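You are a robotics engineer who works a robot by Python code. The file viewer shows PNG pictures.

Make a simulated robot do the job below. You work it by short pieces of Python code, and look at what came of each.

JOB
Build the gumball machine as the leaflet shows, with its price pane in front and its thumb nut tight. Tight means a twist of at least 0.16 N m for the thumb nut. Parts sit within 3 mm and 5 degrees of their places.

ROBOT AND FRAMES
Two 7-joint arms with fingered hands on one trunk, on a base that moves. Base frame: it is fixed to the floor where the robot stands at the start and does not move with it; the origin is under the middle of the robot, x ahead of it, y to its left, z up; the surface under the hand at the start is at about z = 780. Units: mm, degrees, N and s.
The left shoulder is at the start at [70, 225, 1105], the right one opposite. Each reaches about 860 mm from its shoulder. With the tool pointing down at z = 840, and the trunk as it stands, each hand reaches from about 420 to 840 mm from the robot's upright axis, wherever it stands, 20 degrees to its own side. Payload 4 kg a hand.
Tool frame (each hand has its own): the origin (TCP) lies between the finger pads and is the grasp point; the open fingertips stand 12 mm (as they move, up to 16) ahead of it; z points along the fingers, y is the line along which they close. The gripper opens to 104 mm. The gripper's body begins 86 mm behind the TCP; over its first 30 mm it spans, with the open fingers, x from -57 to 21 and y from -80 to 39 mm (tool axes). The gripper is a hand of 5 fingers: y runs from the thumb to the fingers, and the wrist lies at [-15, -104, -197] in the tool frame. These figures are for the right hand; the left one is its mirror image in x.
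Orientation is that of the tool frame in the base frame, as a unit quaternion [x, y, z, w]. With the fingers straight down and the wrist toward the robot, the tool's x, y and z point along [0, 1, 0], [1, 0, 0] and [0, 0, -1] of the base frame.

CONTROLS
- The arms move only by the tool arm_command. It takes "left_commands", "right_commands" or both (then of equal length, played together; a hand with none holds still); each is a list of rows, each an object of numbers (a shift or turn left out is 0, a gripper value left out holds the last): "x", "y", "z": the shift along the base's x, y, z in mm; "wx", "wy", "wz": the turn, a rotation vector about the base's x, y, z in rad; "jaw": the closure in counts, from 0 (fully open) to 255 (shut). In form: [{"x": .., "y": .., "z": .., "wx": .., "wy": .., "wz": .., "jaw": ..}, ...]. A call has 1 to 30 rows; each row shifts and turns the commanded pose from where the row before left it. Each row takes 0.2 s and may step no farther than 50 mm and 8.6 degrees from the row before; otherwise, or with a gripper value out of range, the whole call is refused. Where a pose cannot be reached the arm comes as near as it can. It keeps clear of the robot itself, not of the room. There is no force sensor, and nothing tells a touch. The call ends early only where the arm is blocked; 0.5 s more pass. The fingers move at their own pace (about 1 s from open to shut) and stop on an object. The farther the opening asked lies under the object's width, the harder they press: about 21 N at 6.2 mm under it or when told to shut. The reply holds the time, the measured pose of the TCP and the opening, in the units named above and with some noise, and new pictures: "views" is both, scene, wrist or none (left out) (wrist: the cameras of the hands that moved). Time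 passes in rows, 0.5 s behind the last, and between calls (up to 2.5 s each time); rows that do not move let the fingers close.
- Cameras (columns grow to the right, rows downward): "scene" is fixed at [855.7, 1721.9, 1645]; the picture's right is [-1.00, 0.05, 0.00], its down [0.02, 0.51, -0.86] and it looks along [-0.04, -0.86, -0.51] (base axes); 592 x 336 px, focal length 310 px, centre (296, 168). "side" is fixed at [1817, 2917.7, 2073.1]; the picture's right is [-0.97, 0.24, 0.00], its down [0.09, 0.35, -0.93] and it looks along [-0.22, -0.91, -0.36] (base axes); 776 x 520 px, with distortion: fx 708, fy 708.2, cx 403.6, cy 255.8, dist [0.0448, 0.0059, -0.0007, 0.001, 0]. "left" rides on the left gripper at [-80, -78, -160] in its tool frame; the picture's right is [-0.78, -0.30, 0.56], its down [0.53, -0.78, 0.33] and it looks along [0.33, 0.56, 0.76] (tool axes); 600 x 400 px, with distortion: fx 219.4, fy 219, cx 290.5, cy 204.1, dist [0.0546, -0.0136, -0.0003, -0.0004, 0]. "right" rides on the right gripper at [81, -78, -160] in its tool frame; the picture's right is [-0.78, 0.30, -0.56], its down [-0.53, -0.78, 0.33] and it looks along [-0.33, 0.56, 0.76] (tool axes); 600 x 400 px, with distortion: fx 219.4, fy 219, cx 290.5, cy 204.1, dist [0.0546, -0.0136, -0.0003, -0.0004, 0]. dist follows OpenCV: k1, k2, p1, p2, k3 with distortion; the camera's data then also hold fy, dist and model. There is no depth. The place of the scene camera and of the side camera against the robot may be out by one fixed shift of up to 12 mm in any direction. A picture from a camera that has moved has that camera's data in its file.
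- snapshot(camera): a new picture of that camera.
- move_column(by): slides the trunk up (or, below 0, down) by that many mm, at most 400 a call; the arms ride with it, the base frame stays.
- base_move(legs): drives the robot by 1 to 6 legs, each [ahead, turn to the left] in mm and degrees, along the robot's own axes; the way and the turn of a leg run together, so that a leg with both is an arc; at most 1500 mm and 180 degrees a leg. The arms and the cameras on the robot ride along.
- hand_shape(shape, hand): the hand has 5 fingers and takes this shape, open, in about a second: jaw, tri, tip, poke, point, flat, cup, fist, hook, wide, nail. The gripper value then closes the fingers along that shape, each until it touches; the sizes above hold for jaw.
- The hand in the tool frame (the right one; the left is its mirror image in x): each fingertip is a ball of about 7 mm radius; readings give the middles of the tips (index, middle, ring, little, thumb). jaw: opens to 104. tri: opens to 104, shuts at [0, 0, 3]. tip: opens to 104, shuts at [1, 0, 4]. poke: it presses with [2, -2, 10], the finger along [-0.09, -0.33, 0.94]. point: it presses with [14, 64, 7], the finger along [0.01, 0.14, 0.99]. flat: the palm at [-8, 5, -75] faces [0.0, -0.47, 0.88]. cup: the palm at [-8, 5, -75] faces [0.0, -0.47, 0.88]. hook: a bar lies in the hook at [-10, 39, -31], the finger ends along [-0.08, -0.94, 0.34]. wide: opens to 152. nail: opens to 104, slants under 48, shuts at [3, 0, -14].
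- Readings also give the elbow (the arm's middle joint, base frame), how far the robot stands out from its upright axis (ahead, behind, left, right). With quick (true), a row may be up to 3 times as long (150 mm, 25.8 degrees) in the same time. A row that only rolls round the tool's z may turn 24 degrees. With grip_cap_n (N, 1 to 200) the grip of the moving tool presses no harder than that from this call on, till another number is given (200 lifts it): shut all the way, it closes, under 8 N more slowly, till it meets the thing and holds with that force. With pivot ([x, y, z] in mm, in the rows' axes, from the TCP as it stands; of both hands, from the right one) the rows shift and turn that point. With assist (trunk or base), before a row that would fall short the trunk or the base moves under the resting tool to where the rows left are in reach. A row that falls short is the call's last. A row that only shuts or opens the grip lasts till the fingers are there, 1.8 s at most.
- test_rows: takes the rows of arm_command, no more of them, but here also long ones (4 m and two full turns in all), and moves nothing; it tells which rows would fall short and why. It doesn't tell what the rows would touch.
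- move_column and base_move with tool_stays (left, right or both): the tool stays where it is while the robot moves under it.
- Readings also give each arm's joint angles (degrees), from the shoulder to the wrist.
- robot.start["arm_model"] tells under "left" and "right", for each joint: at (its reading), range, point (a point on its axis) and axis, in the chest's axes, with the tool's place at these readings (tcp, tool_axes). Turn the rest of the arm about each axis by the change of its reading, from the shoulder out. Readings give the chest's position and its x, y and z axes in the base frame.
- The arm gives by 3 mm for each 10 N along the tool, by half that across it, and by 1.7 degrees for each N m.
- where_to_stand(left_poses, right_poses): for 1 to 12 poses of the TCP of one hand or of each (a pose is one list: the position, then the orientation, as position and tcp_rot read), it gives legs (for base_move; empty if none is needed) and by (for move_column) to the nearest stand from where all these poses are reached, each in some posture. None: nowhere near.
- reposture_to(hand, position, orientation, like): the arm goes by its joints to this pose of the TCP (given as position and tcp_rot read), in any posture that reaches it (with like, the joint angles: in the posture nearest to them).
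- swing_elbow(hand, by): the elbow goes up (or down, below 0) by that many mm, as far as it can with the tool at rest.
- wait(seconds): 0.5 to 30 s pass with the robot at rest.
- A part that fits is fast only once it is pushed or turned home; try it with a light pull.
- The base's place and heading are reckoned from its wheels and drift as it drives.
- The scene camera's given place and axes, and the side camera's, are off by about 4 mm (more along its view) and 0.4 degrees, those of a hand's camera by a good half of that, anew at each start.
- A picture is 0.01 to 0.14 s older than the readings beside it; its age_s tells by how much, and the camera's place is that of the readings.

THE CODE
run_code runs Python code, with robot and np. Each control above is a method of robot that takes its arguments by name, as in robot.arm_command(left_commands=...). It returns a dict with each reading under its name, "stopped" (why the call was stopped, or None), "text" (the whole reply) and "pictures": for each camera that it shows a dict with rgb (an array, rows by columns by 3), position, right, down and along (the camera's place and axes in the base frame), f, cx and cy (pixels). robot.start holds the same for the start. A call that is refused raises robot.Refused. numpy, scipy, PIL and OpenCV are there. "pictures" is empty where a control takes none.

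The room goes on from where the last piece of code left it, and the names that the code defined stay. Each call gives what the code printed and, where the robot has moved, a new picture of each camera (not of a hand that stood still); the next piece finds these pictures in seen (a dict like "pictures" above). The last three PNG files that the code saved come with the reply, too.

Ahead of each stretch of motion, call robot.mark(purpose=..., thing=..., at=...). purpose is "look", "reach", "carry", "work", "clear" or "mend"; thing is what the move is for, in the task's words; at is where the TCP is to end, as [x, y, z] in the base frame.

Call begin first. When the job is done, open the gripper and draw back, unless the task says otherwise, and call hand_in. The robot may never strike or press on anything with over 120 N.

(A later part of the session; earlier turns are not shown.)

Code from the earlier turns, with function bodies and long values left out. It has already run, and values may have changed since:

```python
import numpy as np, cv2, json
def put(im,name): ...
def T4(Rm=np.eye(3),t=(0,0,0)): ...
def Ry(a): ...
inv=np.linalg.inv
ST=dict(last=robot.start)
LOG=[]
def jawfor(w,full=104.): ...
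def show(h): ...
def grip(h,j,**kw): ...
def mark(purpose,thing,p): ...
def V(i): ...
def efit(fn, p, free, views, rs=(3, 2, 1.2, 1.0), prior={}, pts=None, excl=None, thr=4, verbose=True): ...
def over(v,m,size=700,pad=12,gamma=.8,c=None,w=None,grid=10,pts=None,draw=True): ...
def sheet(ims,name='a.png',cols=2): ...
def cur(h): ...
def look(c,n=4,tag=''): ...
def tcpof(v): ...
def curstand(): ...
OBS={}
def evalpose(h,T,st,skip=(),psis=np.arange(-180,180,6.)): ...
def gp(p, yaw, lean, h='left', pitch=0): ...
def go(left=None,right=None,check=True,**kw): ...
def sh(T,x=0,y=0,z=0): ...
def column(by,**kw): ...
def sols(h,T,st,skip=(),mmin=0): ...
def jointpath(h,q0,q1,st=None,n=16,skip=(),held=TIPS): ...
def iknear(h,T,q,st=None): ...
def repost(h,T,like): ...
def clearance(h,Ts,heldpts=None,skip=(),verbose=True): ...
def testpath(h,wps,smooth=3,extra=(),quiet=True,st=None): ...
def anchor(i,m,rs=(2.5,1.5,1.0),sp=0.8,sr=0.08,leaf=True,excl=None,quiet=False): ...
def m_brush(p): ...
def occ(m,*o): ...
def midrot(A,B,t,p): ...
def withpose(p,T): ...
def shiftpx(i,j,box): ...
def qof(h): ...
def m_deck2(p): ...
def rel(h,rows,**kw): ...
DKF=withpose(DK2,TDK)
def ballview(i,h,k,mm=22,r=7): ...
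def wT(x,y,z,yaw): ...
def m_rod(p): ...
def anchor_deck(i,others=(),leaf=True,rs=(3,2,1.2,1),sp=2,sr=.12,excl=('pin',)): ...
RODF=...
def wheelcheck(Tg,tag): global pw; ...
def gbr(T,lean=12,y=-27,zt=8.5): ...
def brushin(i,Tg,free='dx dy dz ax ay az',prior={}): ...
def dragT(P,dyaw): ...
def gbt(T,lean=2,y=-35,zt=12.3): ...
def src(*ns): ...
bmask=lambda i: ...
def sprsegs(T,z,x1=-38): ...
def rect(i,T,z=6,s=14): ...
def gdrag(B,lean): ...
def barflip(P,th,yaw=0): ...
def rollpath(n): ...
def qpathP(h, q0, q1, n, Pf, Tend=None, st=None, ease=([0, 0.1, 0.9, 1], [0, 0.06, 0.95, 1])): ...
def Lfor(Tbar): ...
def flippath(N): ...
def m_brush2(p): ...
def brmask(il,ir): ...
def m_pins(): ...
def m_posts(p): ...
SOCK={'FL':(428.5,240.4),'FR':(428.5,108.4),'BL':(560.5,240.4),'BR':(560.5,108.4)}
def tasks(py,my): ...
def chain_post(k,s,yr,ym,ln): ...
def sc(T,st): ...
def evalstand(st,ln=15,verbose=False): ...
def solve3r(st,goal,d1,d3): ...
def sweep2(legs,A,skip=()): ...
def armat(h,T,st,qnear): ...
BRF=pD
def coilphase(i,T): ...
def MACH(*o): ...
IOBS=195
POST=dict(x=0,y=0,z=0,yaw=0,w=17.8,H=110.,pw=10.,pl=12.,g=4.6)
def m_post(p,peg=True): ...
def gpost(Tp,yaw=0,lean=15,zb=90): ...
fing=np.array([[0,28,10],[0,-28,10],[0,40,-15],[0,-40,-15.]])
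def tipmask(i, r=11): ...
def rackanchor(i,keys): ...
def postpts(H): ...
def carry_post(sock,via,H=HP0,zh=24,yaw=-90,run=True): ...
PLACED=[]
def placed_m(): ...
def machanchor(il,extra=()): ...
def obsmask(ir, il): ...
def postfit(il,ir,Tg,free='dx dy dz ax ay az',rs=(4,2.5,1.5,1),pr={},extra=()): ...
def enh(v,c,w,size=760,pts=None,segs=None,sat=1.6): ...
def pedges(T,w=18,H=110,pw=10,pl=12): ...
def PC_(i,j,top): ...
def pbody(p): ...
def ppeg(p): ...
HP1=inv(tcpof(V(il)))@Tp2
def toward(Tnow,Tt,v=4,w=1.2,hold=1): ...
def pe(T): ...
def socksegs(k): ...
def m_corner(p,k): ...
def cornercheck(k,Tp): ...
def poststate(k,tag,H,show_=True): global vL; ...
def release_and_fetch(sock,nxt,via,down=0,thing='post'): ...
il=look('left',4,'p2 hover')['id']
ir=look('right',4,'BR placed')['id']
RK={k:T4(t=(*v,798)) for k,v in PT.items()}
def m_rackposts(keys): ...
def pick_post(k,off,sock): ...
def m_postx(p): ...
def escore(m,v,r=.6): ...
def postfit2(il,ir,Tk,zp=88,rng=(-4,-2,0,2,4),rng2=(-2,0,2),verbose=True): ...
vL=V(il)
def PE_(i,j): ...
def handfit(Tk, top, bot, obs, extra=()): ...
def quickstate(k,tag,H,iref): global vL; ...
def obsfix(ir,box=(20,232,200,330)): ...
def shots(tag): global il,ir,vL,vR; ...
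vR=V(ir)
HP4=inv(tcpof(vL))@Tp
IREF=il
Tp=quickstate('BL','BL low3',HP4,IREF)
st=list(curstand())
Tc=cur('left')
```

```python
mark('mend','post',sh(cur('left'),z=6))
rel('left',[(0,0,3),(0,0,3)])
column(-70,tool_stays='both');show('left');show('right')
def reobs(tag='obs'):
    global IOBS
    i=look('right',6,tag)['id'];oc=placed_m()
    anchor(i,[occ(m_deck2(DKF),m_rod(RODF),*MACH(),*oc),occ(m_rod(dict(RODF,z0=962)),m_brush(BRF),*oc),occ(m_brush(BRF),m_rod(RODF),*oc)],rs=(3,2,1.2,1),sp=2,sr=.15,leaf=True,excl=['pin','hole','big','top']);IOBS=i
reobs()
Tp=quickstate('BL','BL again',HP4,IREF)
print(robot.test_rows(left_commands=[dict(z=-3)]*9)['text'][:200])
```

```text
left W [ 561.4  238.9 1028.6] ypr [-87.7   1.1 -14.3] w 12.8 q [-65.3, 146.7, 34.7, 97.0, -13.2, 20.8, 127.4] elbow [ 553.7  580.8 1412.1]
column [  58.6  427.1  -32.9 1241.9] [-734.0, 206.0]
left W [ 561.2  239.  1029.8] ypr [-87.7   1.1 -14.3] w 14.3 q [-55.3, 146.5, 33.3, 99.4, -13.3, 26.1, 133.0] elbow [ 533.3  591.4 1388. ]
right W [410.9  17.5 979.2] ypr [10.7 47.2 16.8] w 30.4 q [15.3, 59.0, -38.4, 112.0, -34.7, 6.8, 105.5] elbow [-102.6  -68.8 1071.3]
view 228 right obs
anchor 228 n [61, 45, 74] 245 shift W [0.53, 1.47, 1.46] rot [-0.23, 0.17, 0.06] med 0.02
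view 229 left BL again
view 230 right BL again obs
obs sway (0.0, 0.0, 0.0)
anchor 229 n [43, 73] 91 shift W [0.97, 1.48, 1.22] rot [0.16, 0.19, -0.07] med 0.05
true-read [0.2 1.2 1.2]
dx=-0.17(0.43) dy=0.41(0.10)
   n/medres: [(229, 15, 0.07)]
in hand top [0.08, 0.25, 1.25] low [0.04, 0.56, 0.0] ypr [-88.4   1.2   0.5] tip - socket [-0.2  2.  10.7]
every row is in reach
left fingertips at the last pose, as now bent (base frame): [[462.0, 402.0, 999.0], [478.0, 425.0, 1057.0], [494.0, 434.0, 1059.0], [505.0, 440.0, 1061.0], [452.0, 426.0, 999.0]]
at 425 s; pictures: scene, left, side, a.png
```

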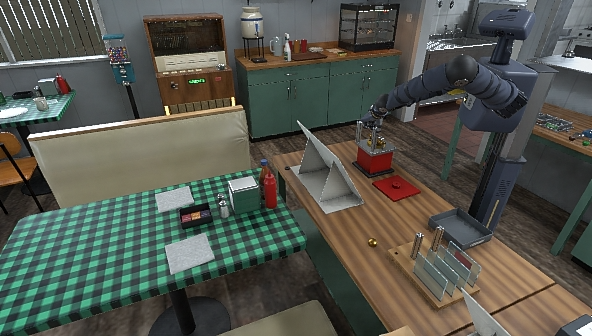

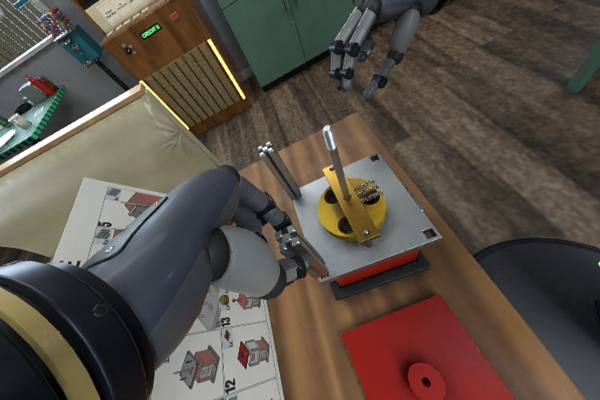

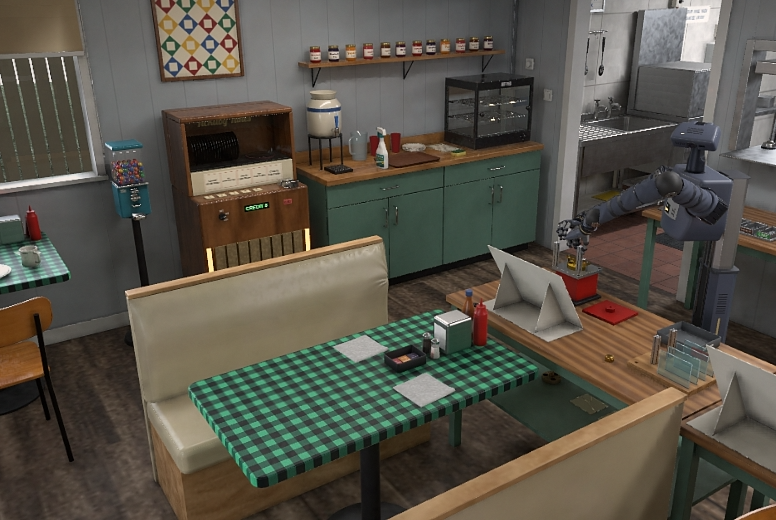

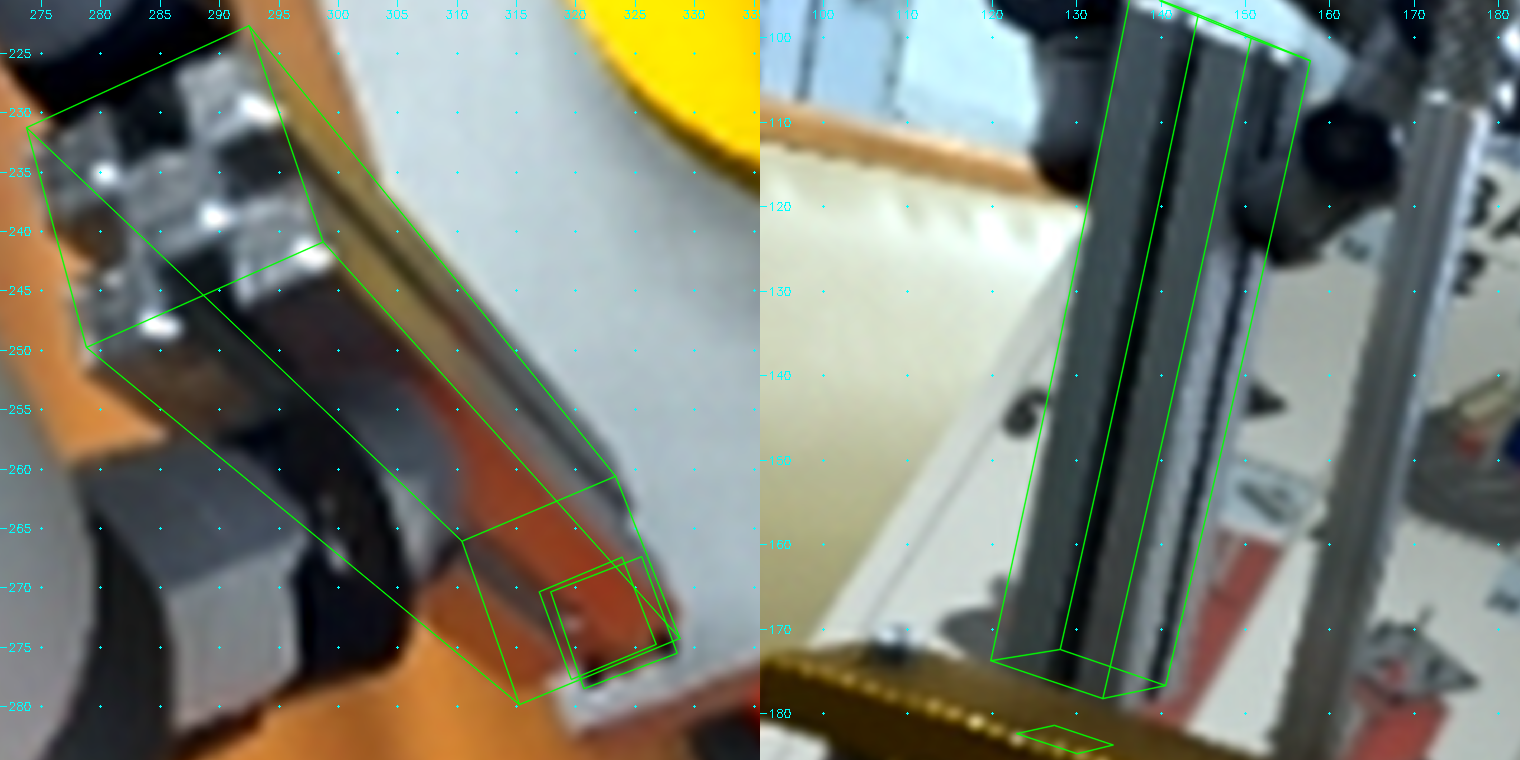

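```python
HPA=HP4@T4(t=(0,0,88))@T4(Ry(-0.0))@T4(t=(0,0,-88))
Tp=handfit(tcpof(vL)@HP4,[(299.8,242.6),(278.7,251.4),(292.4,224.2),(286.2,237.1)],[(328.7,272.6),(315,278.5),(323.3,259.2)],[])
IREF=il;HPA=inv(tcpof(vL))@Tp
rel('left',[(.2,.3,-3),(.1,.4,-3),(0,0,-2.4)])
Tp=quickstate('BL','BL low4',HPA,IREF)
```

```text
dx=-0.84(0.60) dy=-1.01(1.07) dz=2.53(3.67) ax=-1.85(0.45) ay=0.10(0.33) az=-0.26(1.20)
  res [-0.8, -0.1, 0.7, 0.2, 0.6, -0.9, -0.2, 0.3, -0.0, 0.5, 0.1, -0.3, -0.2, -0.4]
post [559.4 241.1 946.2] ypr [-88.6  -0.7   0.3] tip [559.5 241.  934.3]
left W [ 561.5  238.9 1021. ] ypr [-87.7   1.2 -14.3] w 14.3 q [-56.6, 146.4, 33.4, 99.1, -13.3, 25.4, 132.2] elbow [ 537.6  593.3 1386. ]
view 231 left BL low4
view 232 right BL low4 obs
obs sway (0.04, 0.5, -0.19)
anchor 231 n [42, 74] 88 shift W [1.63, 2.3, 0.86] rot [0.16, 0.14, -0.1] med 0.05
true-read [1.  2.  0.9]
dx=-0.14(0.59) dy=0.44(0.10)
   n/medres: [(231, 16, 0.06)]
in hand top [0.01, 0.0, 0.0] low [0.01, 0.0, -0.06] ypr [-88.6  -0.7   0.3] tip - socket [0.1 1.3 4.1]
at 426 s; pictures: scene, left, side, a.png
```

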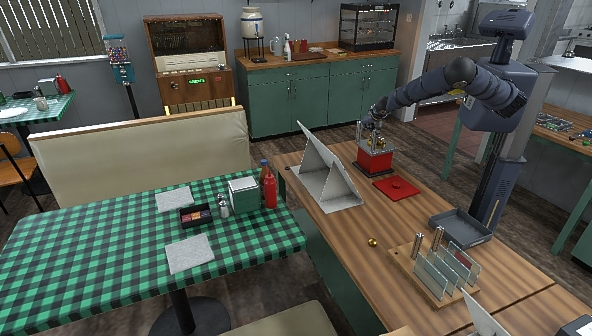

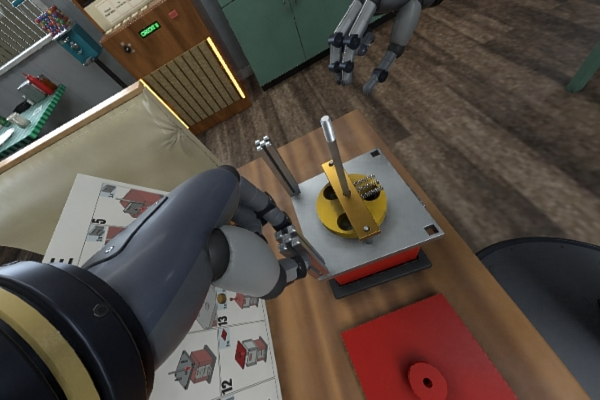

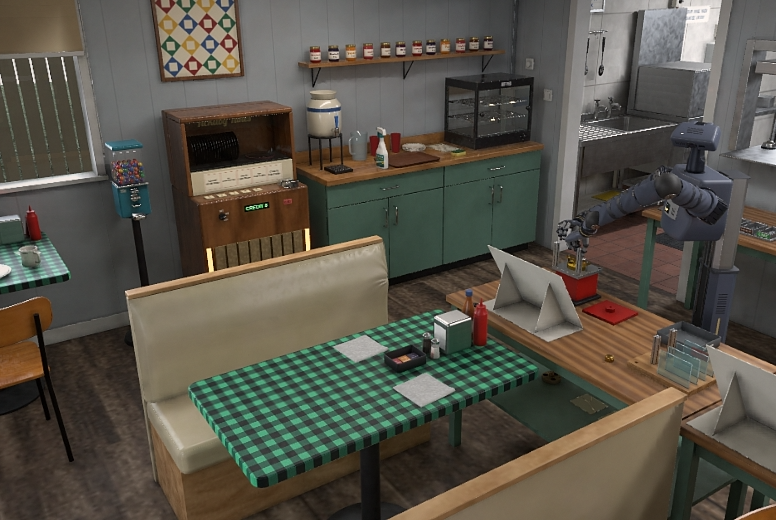

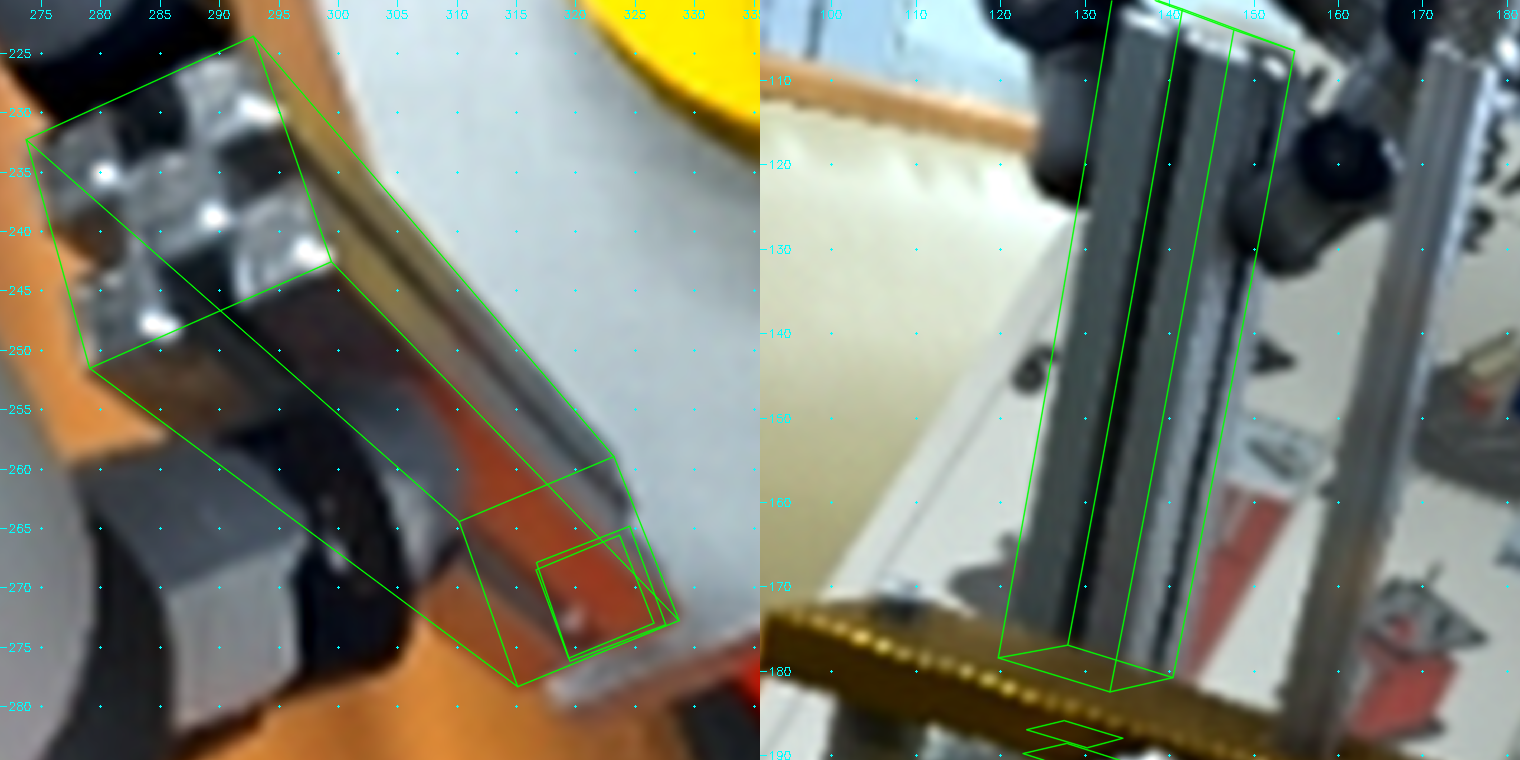

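```python
iprev=il
rel('left',[(-.2,.1,-1.5),(0,0,-1.5),(0,0,-1.8),(0,0,-2)]);print([l for l in ST['last']['text'].split('\n') if 'reach' in l])
i0=ir;shots('BL in');print('in hand',shiftpx(iprev,il,(276,226,298,250)),shiftpx(iprev,il,(310,254,322,268)))
sheet([enh(vL,(304,253),64),np.hstack([enh(V(i0),(146,114),44)[:,190:570],enh(vR,(146,114),44)[:,190:570]])])
```

```text
left W [ 561.4  238.8 1013.2] ypr [-87.7   1.1 -14.3] w 13.4 q [-57.6, 146.5, 33.5, 99.0, -13.3, 24.7, 131.6] elbow [ 539.7  591.1 1377.5]
[]
view 233 left BL in
view 234 right BL in obs
obs sway (0.04, 0.5, -0.19)
in hand [0.14, 0.38, -0.56] [0.13, 1.38, 0.94]
at 428 s; pictures: scene, left, side, a.png
```

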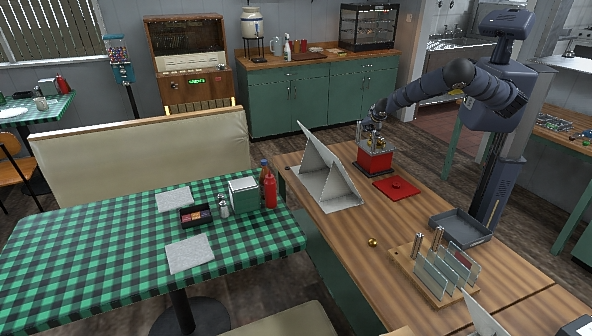

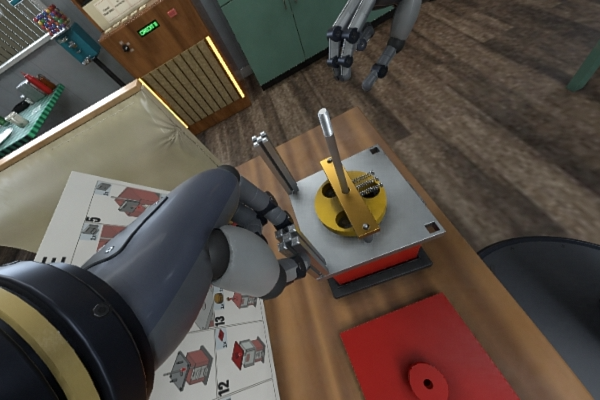

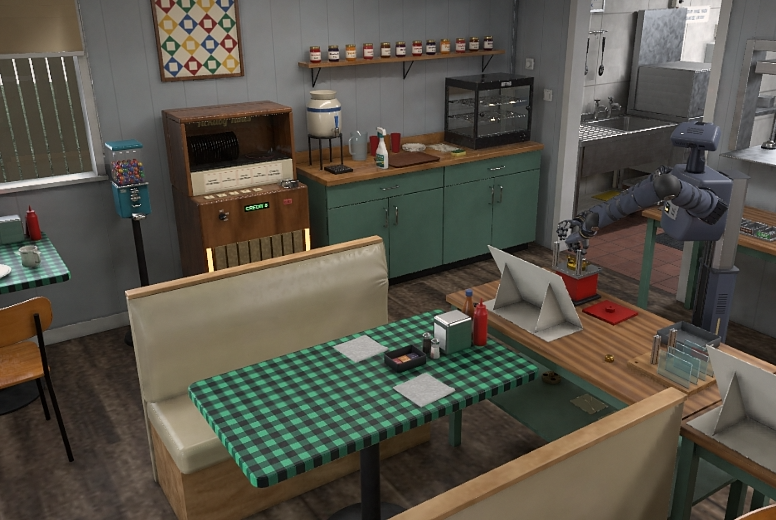

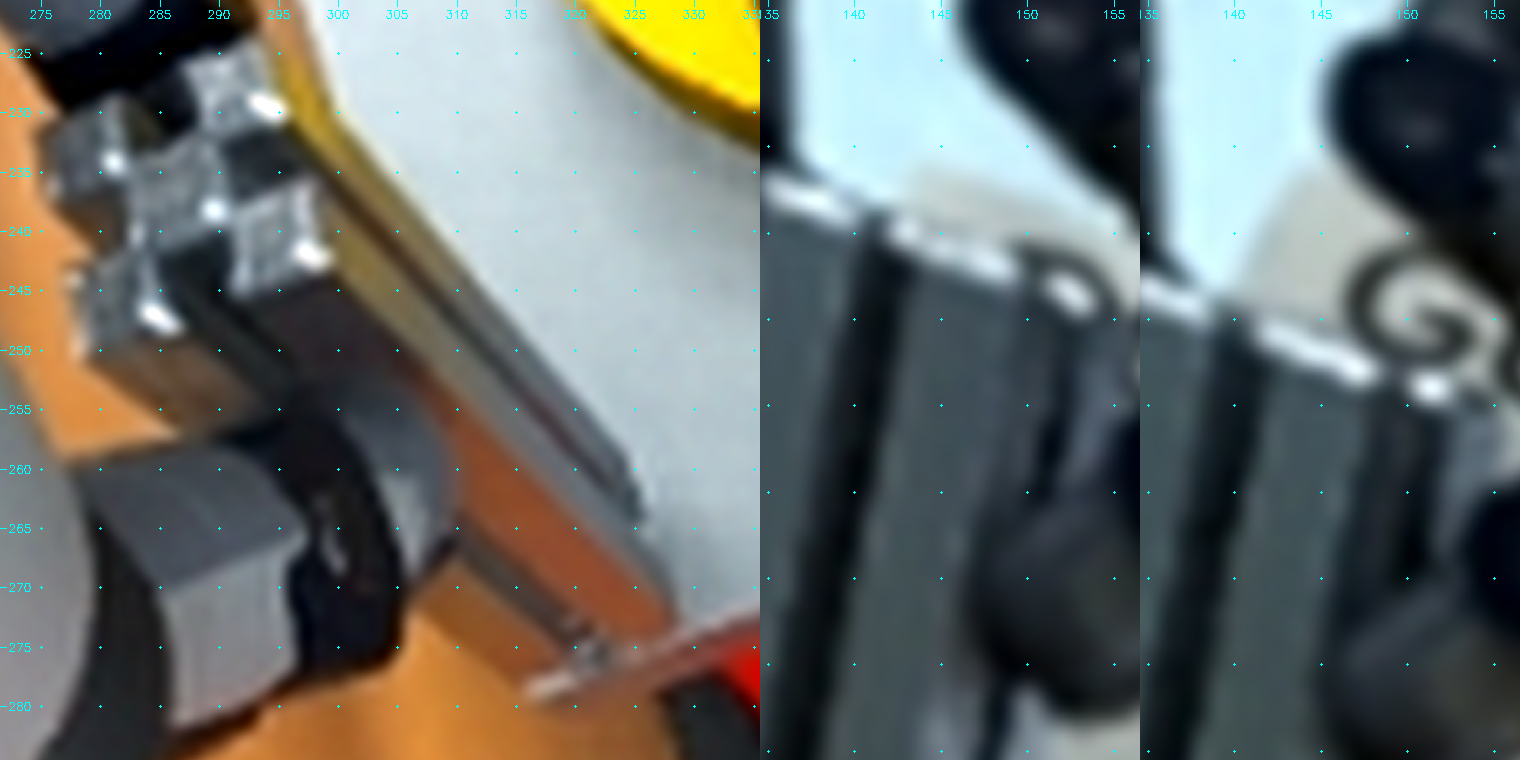

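```python
mark('work','post',sh(cur('left'),z=-6.5))
rel('left',[(0,0,-2.5),(0,0,-2),(0,0,-2),(0,0,0)])
release_and_fetch('BL',None,None)
Tc=cur('left');Tup=sh(Tc,z=50,y=8)
Th=sh(gpost(RK['p3'],zb=88),z=38);Tp_=sh(Th,z=70,y=-40)
sols('left',Tp_,list(curstand()),mmin=10)
q0=iknear('left',Tup,np.array(qof('left')))
for like in([-8,50,30,100,65,-60,5],[5,70,5,100,80,-45,10]):
    q1=iknear('left',Tp_,np.array(like));print(q1,jointpath('left',q0,q1,n=12))
```

```text
left W [ 561.4  239.2 1008.8] ypr [-87.8   1.2 -14.3] w 13.1 q [-58.5, 146.5, 33.7, 98.7, -13.3, 24.3, 131.1] elbow [ 542.8  589.  1373.1]
left W [ 562.3  240.2 1008.4] ypr [-87.7   1.1 -14.3] w 35.7 q [-58.4, 146.4, 33.6, 98.7, -13.3, 24.3, 131.1] elbow [ 540.7  590.6 1373.5]
  ps 0..78 best 54 s=41 [-25, 55, 50, 99, 63, -73, 19] hand 110
  ps 54..138 best 102 s=38 [79, 109, -93, 99, 87, -37, 30] hand 110
  ps 54..78 best 72 s=17 [-46, 63, 56, 99, -108, 60, -155] hand 110
  ps 54..132 best 108 s=23 [65, 109, -84, 99, -89, 32, -149] hand 110
  ps 144..144 best 144 s=14 [4, 120, -52, 99, -15, 7, 158] hand 110
[-17.5  51.3  49.3  99.1  59.1 -78.1  16. ] [([562, 248, 1058], 7), ([621, 239, 1110], 74), ([683, 252, 1164], 155), ([745, 289, 1214], 175), ([799, 348, 1252], 189), ([841, 423, 1274], 205), ([868, 504, 1274], 223), ([878, 584, 1253], 246), ([872, 652, 1213], 269), ([851, 702, 1161], 261), ([818, 732, 1103], 192), ([776, 739, 1047], 125), ([729, 728, 997], 74)]
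[-23.   54.2  49.7  99.1  62.3 -74.   18.3] [([562, 248, 1058], 7), ([617, 238, 1106], 68), ([677, 250, 1155], 144), ([737, 284, 1200], 168), ([791, 338, 1235], 175), ([834, 408, 1254], 186), ([863, 485, 1254], 197), ([875, 562, 1235], 218), ([870, 630, 1199], 243), ([851, 683, 1151], 256), ([818, 717, 1097], 189), ([777, 731, 1044], 124), ([729, 728, 997], 74)]
at 430 s; pictures: scene, left, side
```

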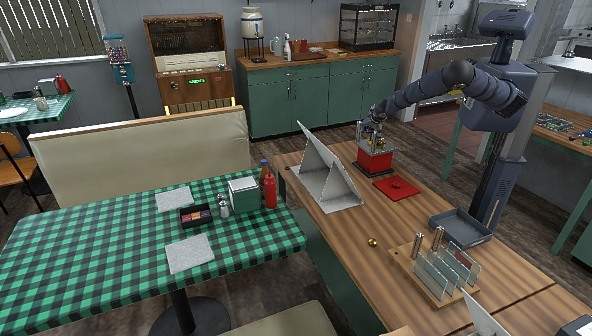

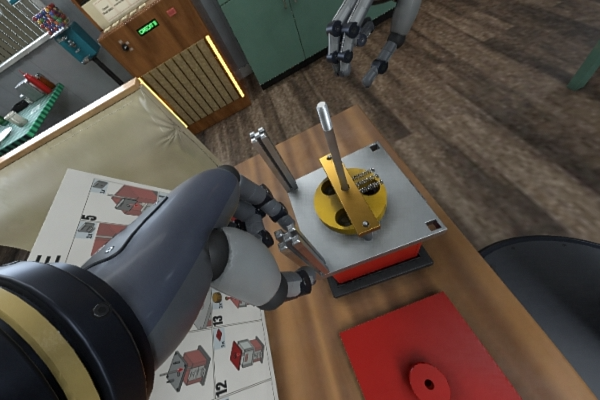

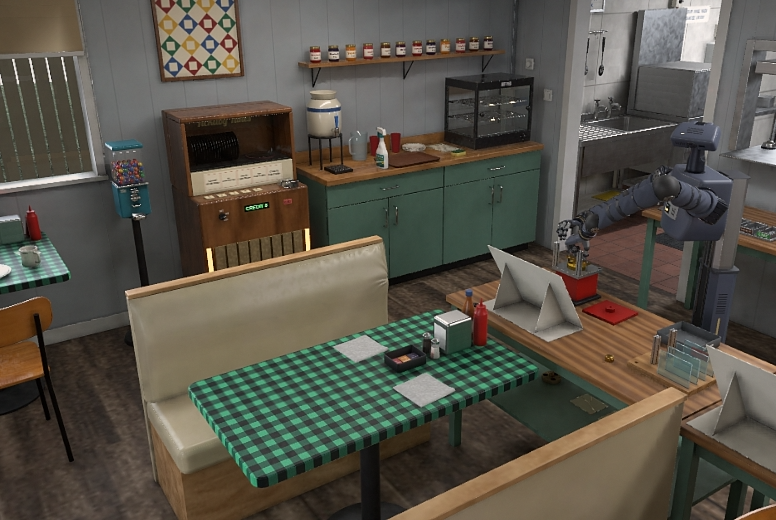

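```python
def dev(jp):
    P=np.array([p for p,_ in jp],float);d=P[-1]-P[0];d/=np.linalg.norm(d);r=P-P[0];return np.linalg.norm(r-np.outer(r@d,d),axis=1).max().round(),np.linalg.norm(np.diff(P,axis=0),axis=1).sum().round(),min(c for _,c in jp[1:])
for P,yw in(((650,520,1080),-45),((700,650,1040),-15),((729,728,997),0)):
    T=gp(P,yw,15)
    e=evalpose('left',T,list(curstand()));k=np.where((e['Q'][:,5]<0)&(e['m']>15)&(e['ps']>30)&(e['ps']<100))[0]
    for i in k[::2]: print(P,e['ps'][i],e['Q'][i].round().astype(int).tolist(),e['E'][i].round().tolist(),dev(jointpath('left',q0,e['Q'][i],n=12)))
```

```text
(650, 520, 1080) 36.0 [14, 51, 24, 113, 75, -99, 6] [436.0, 761.0, 1050.0] (np.float64(282.0), np.float64(854.0), 84)
(650, 520, 1080) 48.0 [7, 60, 23, 113, 81, -89, 8] [427.0, 800.0, 1085.0] (np.float64(264.0), np.float64(778.0), 75)
(650, 520, 1080) 60.0 [-2, 69, 24, 113, 87, -79, 9] [420.0, 831.0, 1128.0] (np.float64(243.0), np.float64(703.0), 65)
(650, 520, 1080) 72.0 [-17, 77, 31, 113, 94, -69, 9] [413.0, 851.0, 1177.0] (np.float64(217.0), np.float64(621.0), 54)
(650, 520, 1080) 84.0 [116, 96, -109, 113, 101, -59, 7] [408.0, 862.0, 1229.0] (np.float64(242.0), np.float64(941.0), 103)
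(650, 520, 1080) 96.0 [41, 99, -42, 113, 109, -49, 4] [405.0, 861.0, 1282.0] (np.float64(211.0), np.float64(672.0), 62)
(700, 650, 1040) 36.0 [-4, 49, 45, 108, 62, -92, 11] [378.0, 795.0, 1035.0] (np.float64(319.0), np.float64(929.0), 80)
(700, 650, 1040) 48.0 [-15, 55, 46, 108, 68, -83, 15] [364.0, 831.0, 1069.0] (np.float64(291.0), np.float64(849.0), 69)
(700, 650, 1040) 60.0 [-29, 62, 50, 108, 74, -74, 18] [353.0, 859.0, 1111.0] (np.float64(262.0), np.float64(773.0), 58)
(700, 650, 1040) 72.0 [-46, 67, 58, 108, 80, -64, 21] [347.0, 879.0, 1158.0] (np.float64(228.0), np.float64(703.0), 47)
(700, 650, 1040) 66.0 [143, 115, -127, 108, 77, -69, 20] [350.0, 870.0, 1134.0] (np.float64(352.0), np.float64(1266.0), 120)
(700, 650, 1040) 78.0 [122, 110, -115, 108, 83, -59, 22] [345.0, 885.0, 1183.0] (np.float64(316.0), np.float64(1099.0), 107)
(700, 650, 1040) 90.0 [94, 108, -96, 108, 89, -49, 22] [345.0, 891.0, 1234.0] (np.float64(281.0), np.float64(941.0), 89)
(729, 728, 997) 36.0 [-9, 46, 50, 99, 54, -85, 12] [357.0, 799.0, 1026.0] (np.float64(353.0), np.float64(1032.0), 74)
(729, 728, 997) 48.0 [-19, 52, 49, 99, 60, -77, 17] [343.0, 832.0, 1058.0] (np.float64(321.0), np.float64(949.0), 72)
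(729, 728, 997) 60.0 [-31, 58, 51, 99, 66, -68, 21] [334.0, 859.0, 1097.0] (np.float64(289.0), np.float64(873.0), 61)
(729, 728, 997) 72.0 [-46, 63, 56, 99, 72, -60, 25] [329.0, 879.0, 1140.0] (np.float64(253.0), np.float64(804.0), 50)
(729, 728, 997) 60.0 [149, 122, -129, 99, 66, -68, 21] [334.0, 859.0, 1097.0] (np.float64(438.0), np.float64(1467.0), 74)
(729, 728, 997) 72.0 [134, 117, -124, 99, 72, -60, 25] [329.0, 879.0, 1140.0] (np.float64(392.0), np.float64(1302.0), 74)
(729, 728, 997) 84.0 [116, 112, -116, 99, 78, -51, 28] [330.0, 891.0, 1187.0] (np.float64(349.0), np.float64(1146.0), 74)
(729, 728, 997) 96.0 [92, 109, -102, 99, 84, -41, 30] [335.0, 894.0, 1235.0] (np.float64(305.0), np.float64(1001.0), 74)
at 430 s; pictures: none, as the robot has not moved
```

```python
def fetch(Th,via,thing='post',Tg=None,jaw=42,pre=(0,-15,25),up=42):
    Tc=cur('left');j=jawfor(jaw)
    WL=[(sh(Tc,z=up),20,j)]+[(midrot(Tc,Th,t,P),v,j,8) for t,P,v in via]+[(sh(Th,*pre),40,j,8),(Th,18,j)]
    ok,Ts=testpath('left',WL,quiet=False,extra=[Tg] if Tg is not None else []);c=clearance('left',Ts,fing)
    assert ok and c[:,0].min()>8 and c[3:,1].min()>6
    mark('reach',thing,Th if Tg is None else Tg);go(left=WL,hold=1)
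    print([l for l in ST['last']['text'].split('\n') if 'reach' in l])
Tg=gpost(RK['p3'],zb=88)
fetch(sh(Tg,z=38),[(.15,(590,350,1065),48),(.7,(680,600,1010),48)],Tg=Tg)
ir=look('right',4,'BL placed')['id'];print(obsfix(ir))
p=efit(lambda p:occ(m_post(p,False),*MACH(),m_rod(RODF)),withpose(POST,PLACED[1]),'dy dz ax',[V(ir)],rs=(2,1.2,1))
put(enh(V(ir),(150,160),180,segs=pe(PLACED[1])[4:6]+pe(PLACED[0])[4:6]),'a.png')
```

```text
left every row is in reach
hand [22, 24, 32, 46, 63, 97, 137, 169, 167, 173, 187, 202, 165, 133, 106, 83, 69, 58, 51, 49]
held [18, 18, 18, 13, 17, 52, 95, 139, 178, 165, 164, 178, 172, 139, 108, 78, 49, 32, 24, 22]
left W [729.2 767.8 927.1] ypr [  0.2  -0.1 -15. ] w 41.0 q [9.7, 109.3, -60.6, 90.4, -4.0, 7.7, 138.3] elbow [ 406.1  847.1 1331.8]
   err [-0.1 -0.4 -0.2] [0.  0.1 0.2] rows 20
[]
view 235 right BL placed
(0.04, 0.62, -0.25)
dy=-0.24(0.37) dz=-0.68(0.21) ax=-0.13(0.33)
   n/medres: [(235, 48, 0.39)]
at 435 s; pictures: scene, left, side, a.png
```

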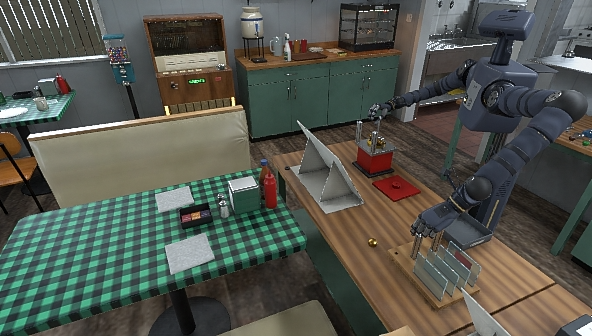

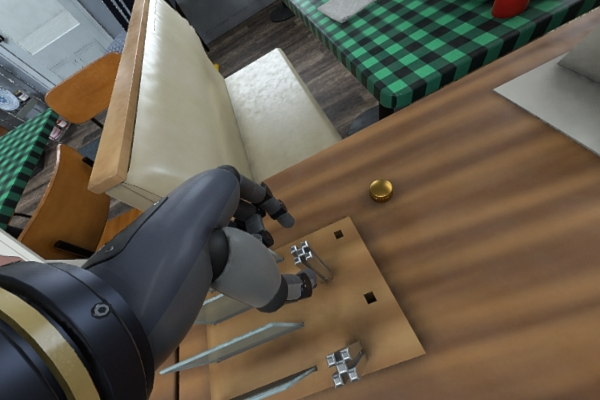

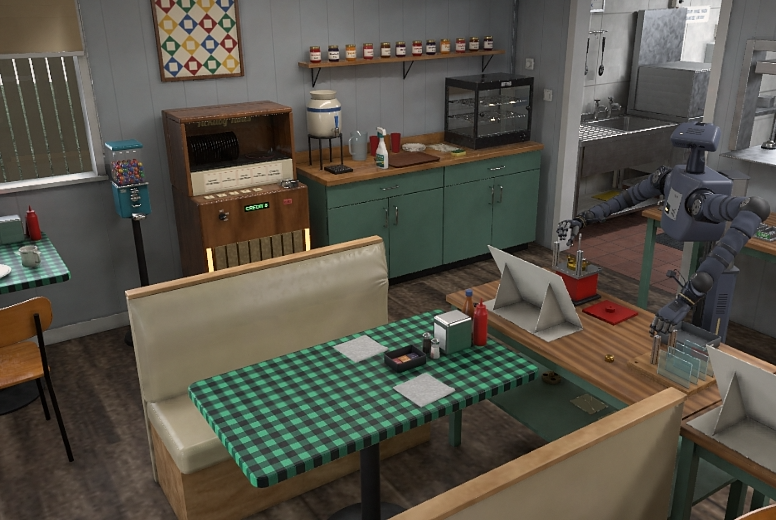

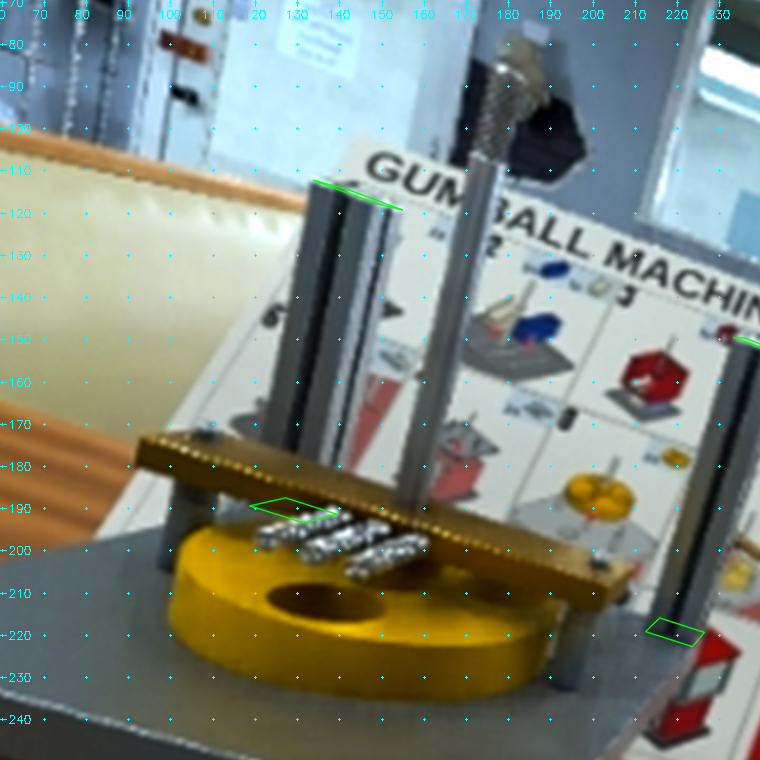

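```python
Tc=cur('left');q0=np.array(qof('left'))
for dzz in(0,40):
    e=evalpose('left',sh(Tc,z=dzz),list(curstand()));k=np.where((e['Q'][:,5]<0)&(e['m']>15)&(e['ps']>30)&(e['ps']<110))[0]
    for i in k[::2]:
        jp=jointpath('left',q0,e['Q'][i],n=10);P=np.array([p for p,_ in jp])
        print(dzz,e['ps'][i],e['Q'][i].round().astype(int).tolist(),e['E'][i].round().tolist(),'exc',np.abs(P-P[0]).max(0),'zmin',P[:,2].min(),'clr',[c for _,c in jp])
```

```text
0 36.0 [-11, 42, 51, 90, 54, -77, 1] [336.0, 792.0, 1008.0] exc [146 137  71] zmin 927 clr [-1, 50, 100, 137, 156, 163, 151, 126, 87, 39, -1]
0 48.0 [-20, 47, 48, 90, 60, -69, 6] [324.0, 824.0, 1037.0] exc [130 133  44] zmin 927 clr [-1, 44, 89, 120, 136, 141, 130, 107, 72, 29, -1]
0 60.0 [-30, 53, 47, 90, 67, -61, 10] [318.0, 851.0, 1071.0] exc [113 129  22] zmin 927 clr [-1, 37, 79, 106, 118, 121, 112, 91, 59, 21, -1]
0 72.0 [-40, 59, 47, 90, 73, -53, 14] [317.0, 872.0, 1110.0] exc [ 97 124   9] zmin 918 clr [-1, 31, 69, 92, 100, 100, 92, 78, 49, 14, -1]
0 78.0 [134, 119, -132, 90, 76, -49, 15] [318.0, 880.0, 1131.0] exc [ 54 144  92] zmin 927 clr [-1, 41, 81, 101, 107, 101, 84, 61, 38, 21, -1]
0 90.0 [119, 113, -128, 90, 83, -40, 18] [325.0, 890.0, 1174.0] exc [ 47 108  66] zmin 927 clr [-1, 30, 62, 76, 81, 77, 65, 49, 33, 21, -1]
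0 102.0 [100, 109, -118, 90, 90, -32, 18] [338.0, 893.0, 1216.0] exc [42 77 44] zmin 927 clr [-1, 19, 41, 56, 59, 56, 48, 38, 27, 12, -1]
40 36.0 [-11, 45, 53, 93, 55, -81, 4] [345.0, 802.0, 1022.0] exc [147 135  91] zmin 927 clr [-1, 52, 105, 144, 167, 175, 167, 144, 108, 66, 39]
40 48.0 [-21, 51, 51, 93, 62, -73, 9] [331.0, 833.0, 1052.0] exc [132 133  63] zmin 927 clr [-1, 47, 94, 127, 148, 153, 145, 123, 92, 56, 39]
40 60.0 [-32, 56, 52, 93, 69, -65, 13] [322.0, 860.0, 1088.0] exc [116 130  40] zmin 927 clr [-1, 40, 85, 113, 130, 134, 126, 105, 77, 46, 39]
40 72.0 [-45, 61, 54, 93, 75, -57, 16] [319.0, 879.0, 1129.0] exc [100 128  40] zmin 927 clr [-1, 35, 76, 101, 111, 113, 109, 90, 63, 36, 39]
40 60.0 [148, 124, -128, 93, 69, -65, 13] [322.0, 860.0, 1088.0] exc [ 68 178 140] zmin 927 clr [-1, 59, 111, 143, 155, 149, 129, 100, 73, 56, 39]
40 72.0 [135, 119, -126, 93, 75, -57, 16] [319.0, 879.0, 1129.0] exc [ 63 143 112] zmin 927 clr [-1, 47, 92, 117, 128, 125, 111, 91, 71, 57, 39]
40 84.0 [119, 114, -120, 93, 82, -48, 18] [320.0, 892.0, 1172.0] exc [ 58 109  87] zmin 927 clr [-1, 36, 73, 94, 103, 102, 94, 81, 67, 51, 39]
40 96.0 [100, 111, -111, 93, 89, -39, 19] [327.0, 896.0, 1217.0] exc [53 79 68] zmin 927 clr [-1, 26, 54, 74, 82, 83, 78, 70, 62, 45, 39]
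40 108.0 [75, 109, -96, 93, 98, -30, 18] [339.0, 893.0, 1261.0] exc [47 55 52] zmin 927 clr [-1, 18, 38, 54, 65, 67, 66, 62, 51, 41, 39]
at 435 s; pictures: none, as the robot has not moved
```

```python
Tq=sh(Tc,z=22);q1=iknear('left',Tq,np.array([-26,53,51,92,65,-69,11]));jp=jointpath('left',q0,q1,n=16);print(q1,[c for _,c in jp])
mark('mend','post',Tq);repost('left',Tq,q1)
il=look('left',4,'p3 hover')['id'];off=rackanchor(il,['p1','p3'])
put(over(V(il),m_rackposts(['p1','p3']),size=700),'a.png')
```

```text
[-25.7  51.8  49.6  91.7  64.5 -67.6   9.8] [-1, 19, 54, 82, 103, 120, 130, 137, 138, 133, 125, 110, 92, 71, 47, 27, 21]
left W [730.1 766.1 949.4] ypr [  0.1  -0.  -15.2] w 41.0 q [-25.1, 51.4, 49.9, 91.8, 64.4, -68.3, 9.5] elbow [ 328.3  842.3 1059.3]
['time_s: 438.2', 'trunk travel left (down, up): [-734.0, 206.0]', 'robot x, y, heading: [-77.6, 420.4, -13.2]', 'stands out: [558.0, 270.0, 731.0, 583.0]']
view 236 left p3 hover
anchor 236 n [82] 0 shift W [-2.33, 2.1, -2.53] rot [0.71, -0.01, -0.02] med 0.17
true-read [-0.3  1.1 -1.8]
at 438 s; pictures: scene, left, side, a.png
```

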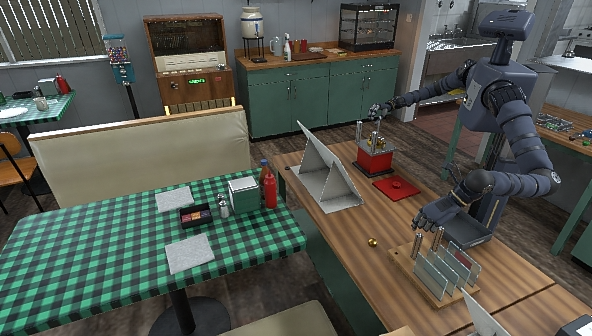

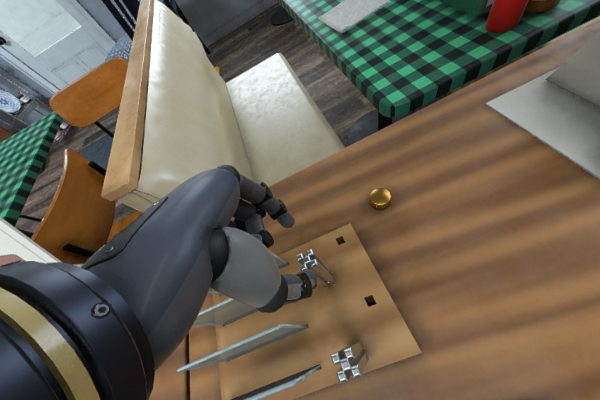

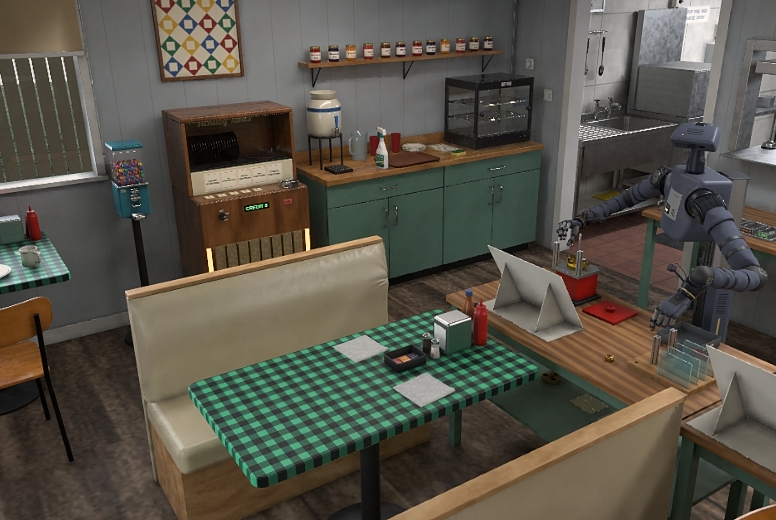

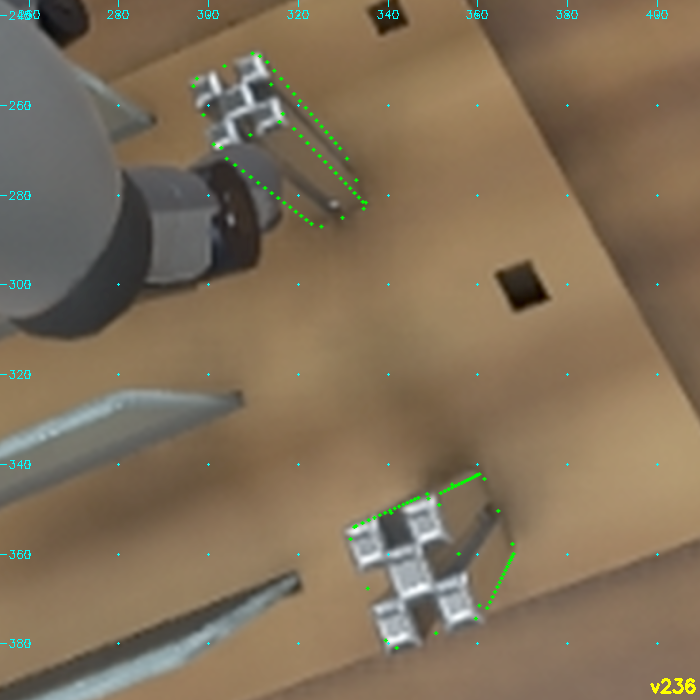

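```python
def pick_post(k,off,sock,cap=15):
    Tg=sh(gpost(RK[k],zb=88),*(-off*[1,1,.5]))
    mark('reach','post',Tg)
    go(left=[(sh(Tg,z=14),16,jawfor(36)),(Tg,9,jawfor(30))],quiet=True)
    grip('left',255,grip_cap_n=cap);del OBS[k]
    mark('carry','post',gpost(T4(t=(*SOCK[sock],921)),-90))
    rel('left',[(0,0,3),(0,0,7),(0,0,10),(0,0,12)]);print(ST['last']['left_fingertips'])
    v=look('left',4,k+' lifted');print('vs first',shiftpx(198,v['id'],(276,224,302,254)));return v
v=pick_post('p3',off,'FR')
put(enh(v,(304,253),70),'b.png')
assert 7<ST['last']['left_gripper_width']<17
Th=carry_post('FR',[(.08,(712,690,965),30),(.5,(540,470,1050),45),(.85,(420,260,1068),45)],H=HP1,zh=19)
print([l for l in ST['last']['text'].split('\n') if 'reach' in l])
Tp=quickstate('FR','FR hover',HP1,199)
```

```text
left W [728.8 768.1 890.6] ypr [  0.1   0.  -14.7] w 11.2 q [-23.6, 47.6, 44.4, 87.8, 62.2, -61.6, 5.4] elbow [ 314.8  829.4 1041.3]
   tips [[-0.6, 10.6, 3.9], [9.4, -4.2, -52.7], [25.7, -6.8, -60.8], [34.7, -7.0, -66.7], [0.5, -15.1, 2.8]]
left W [727.9 767.7 922.9] ypr [  0.1   0.1 -14.7] w 10.8 q [-24.6, 49.4, 47.6, 90.6, 62.9, -65.4, 7.8] elbow [ 318.   837.5 1050.2]
[[-0.6, 10.6, 3.9], [8.9, -1.7, -58.2], [25.0, -5.5, -65.0], [37.4, -6.1, -70.5], [0.5, -15.2, 3.2]]
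view 237 left p3 lifted
vs first [0.04, 0.06, 0.5]
left every row is in reach
hand [53, 55, 63, 79, 99, 119, 139, 167, 201, 237, 243, 212, 180, 147, 117, 100, 87, 61, 41, 22, 8, 10, 28, 37, 38, 35, 34]
held [23, 27, 37, 50, 64, 84, 106, 119, 131, 144, 150, 151, 142, 130, 97, 70, 47, 40, 37, 34, 31, 28, 24, 21, 15, 8, 6]
mutual 23
Traceback (most recent call last):
  File "code359", line 12, in <module>
    Th=carry_post('FR',[(.08,(712,690,965),30),(.5,(540,470,1050),45),(.85,(420,260,1068),45)],H=HP1,zh=19)
  File "code328", line 7, in carry_post
    assert ok and c[:,0].min()>15 and c[:,1].min()>6 and min(mu)>25
           ^^^^^^^^^^^^^^^^^^^^^^^^^^^^^^^^^^^^^^^^^^^^^^^^^^^^^^^^
AssertionError
at 443 s; pictures: scene, left, side, b.png
```

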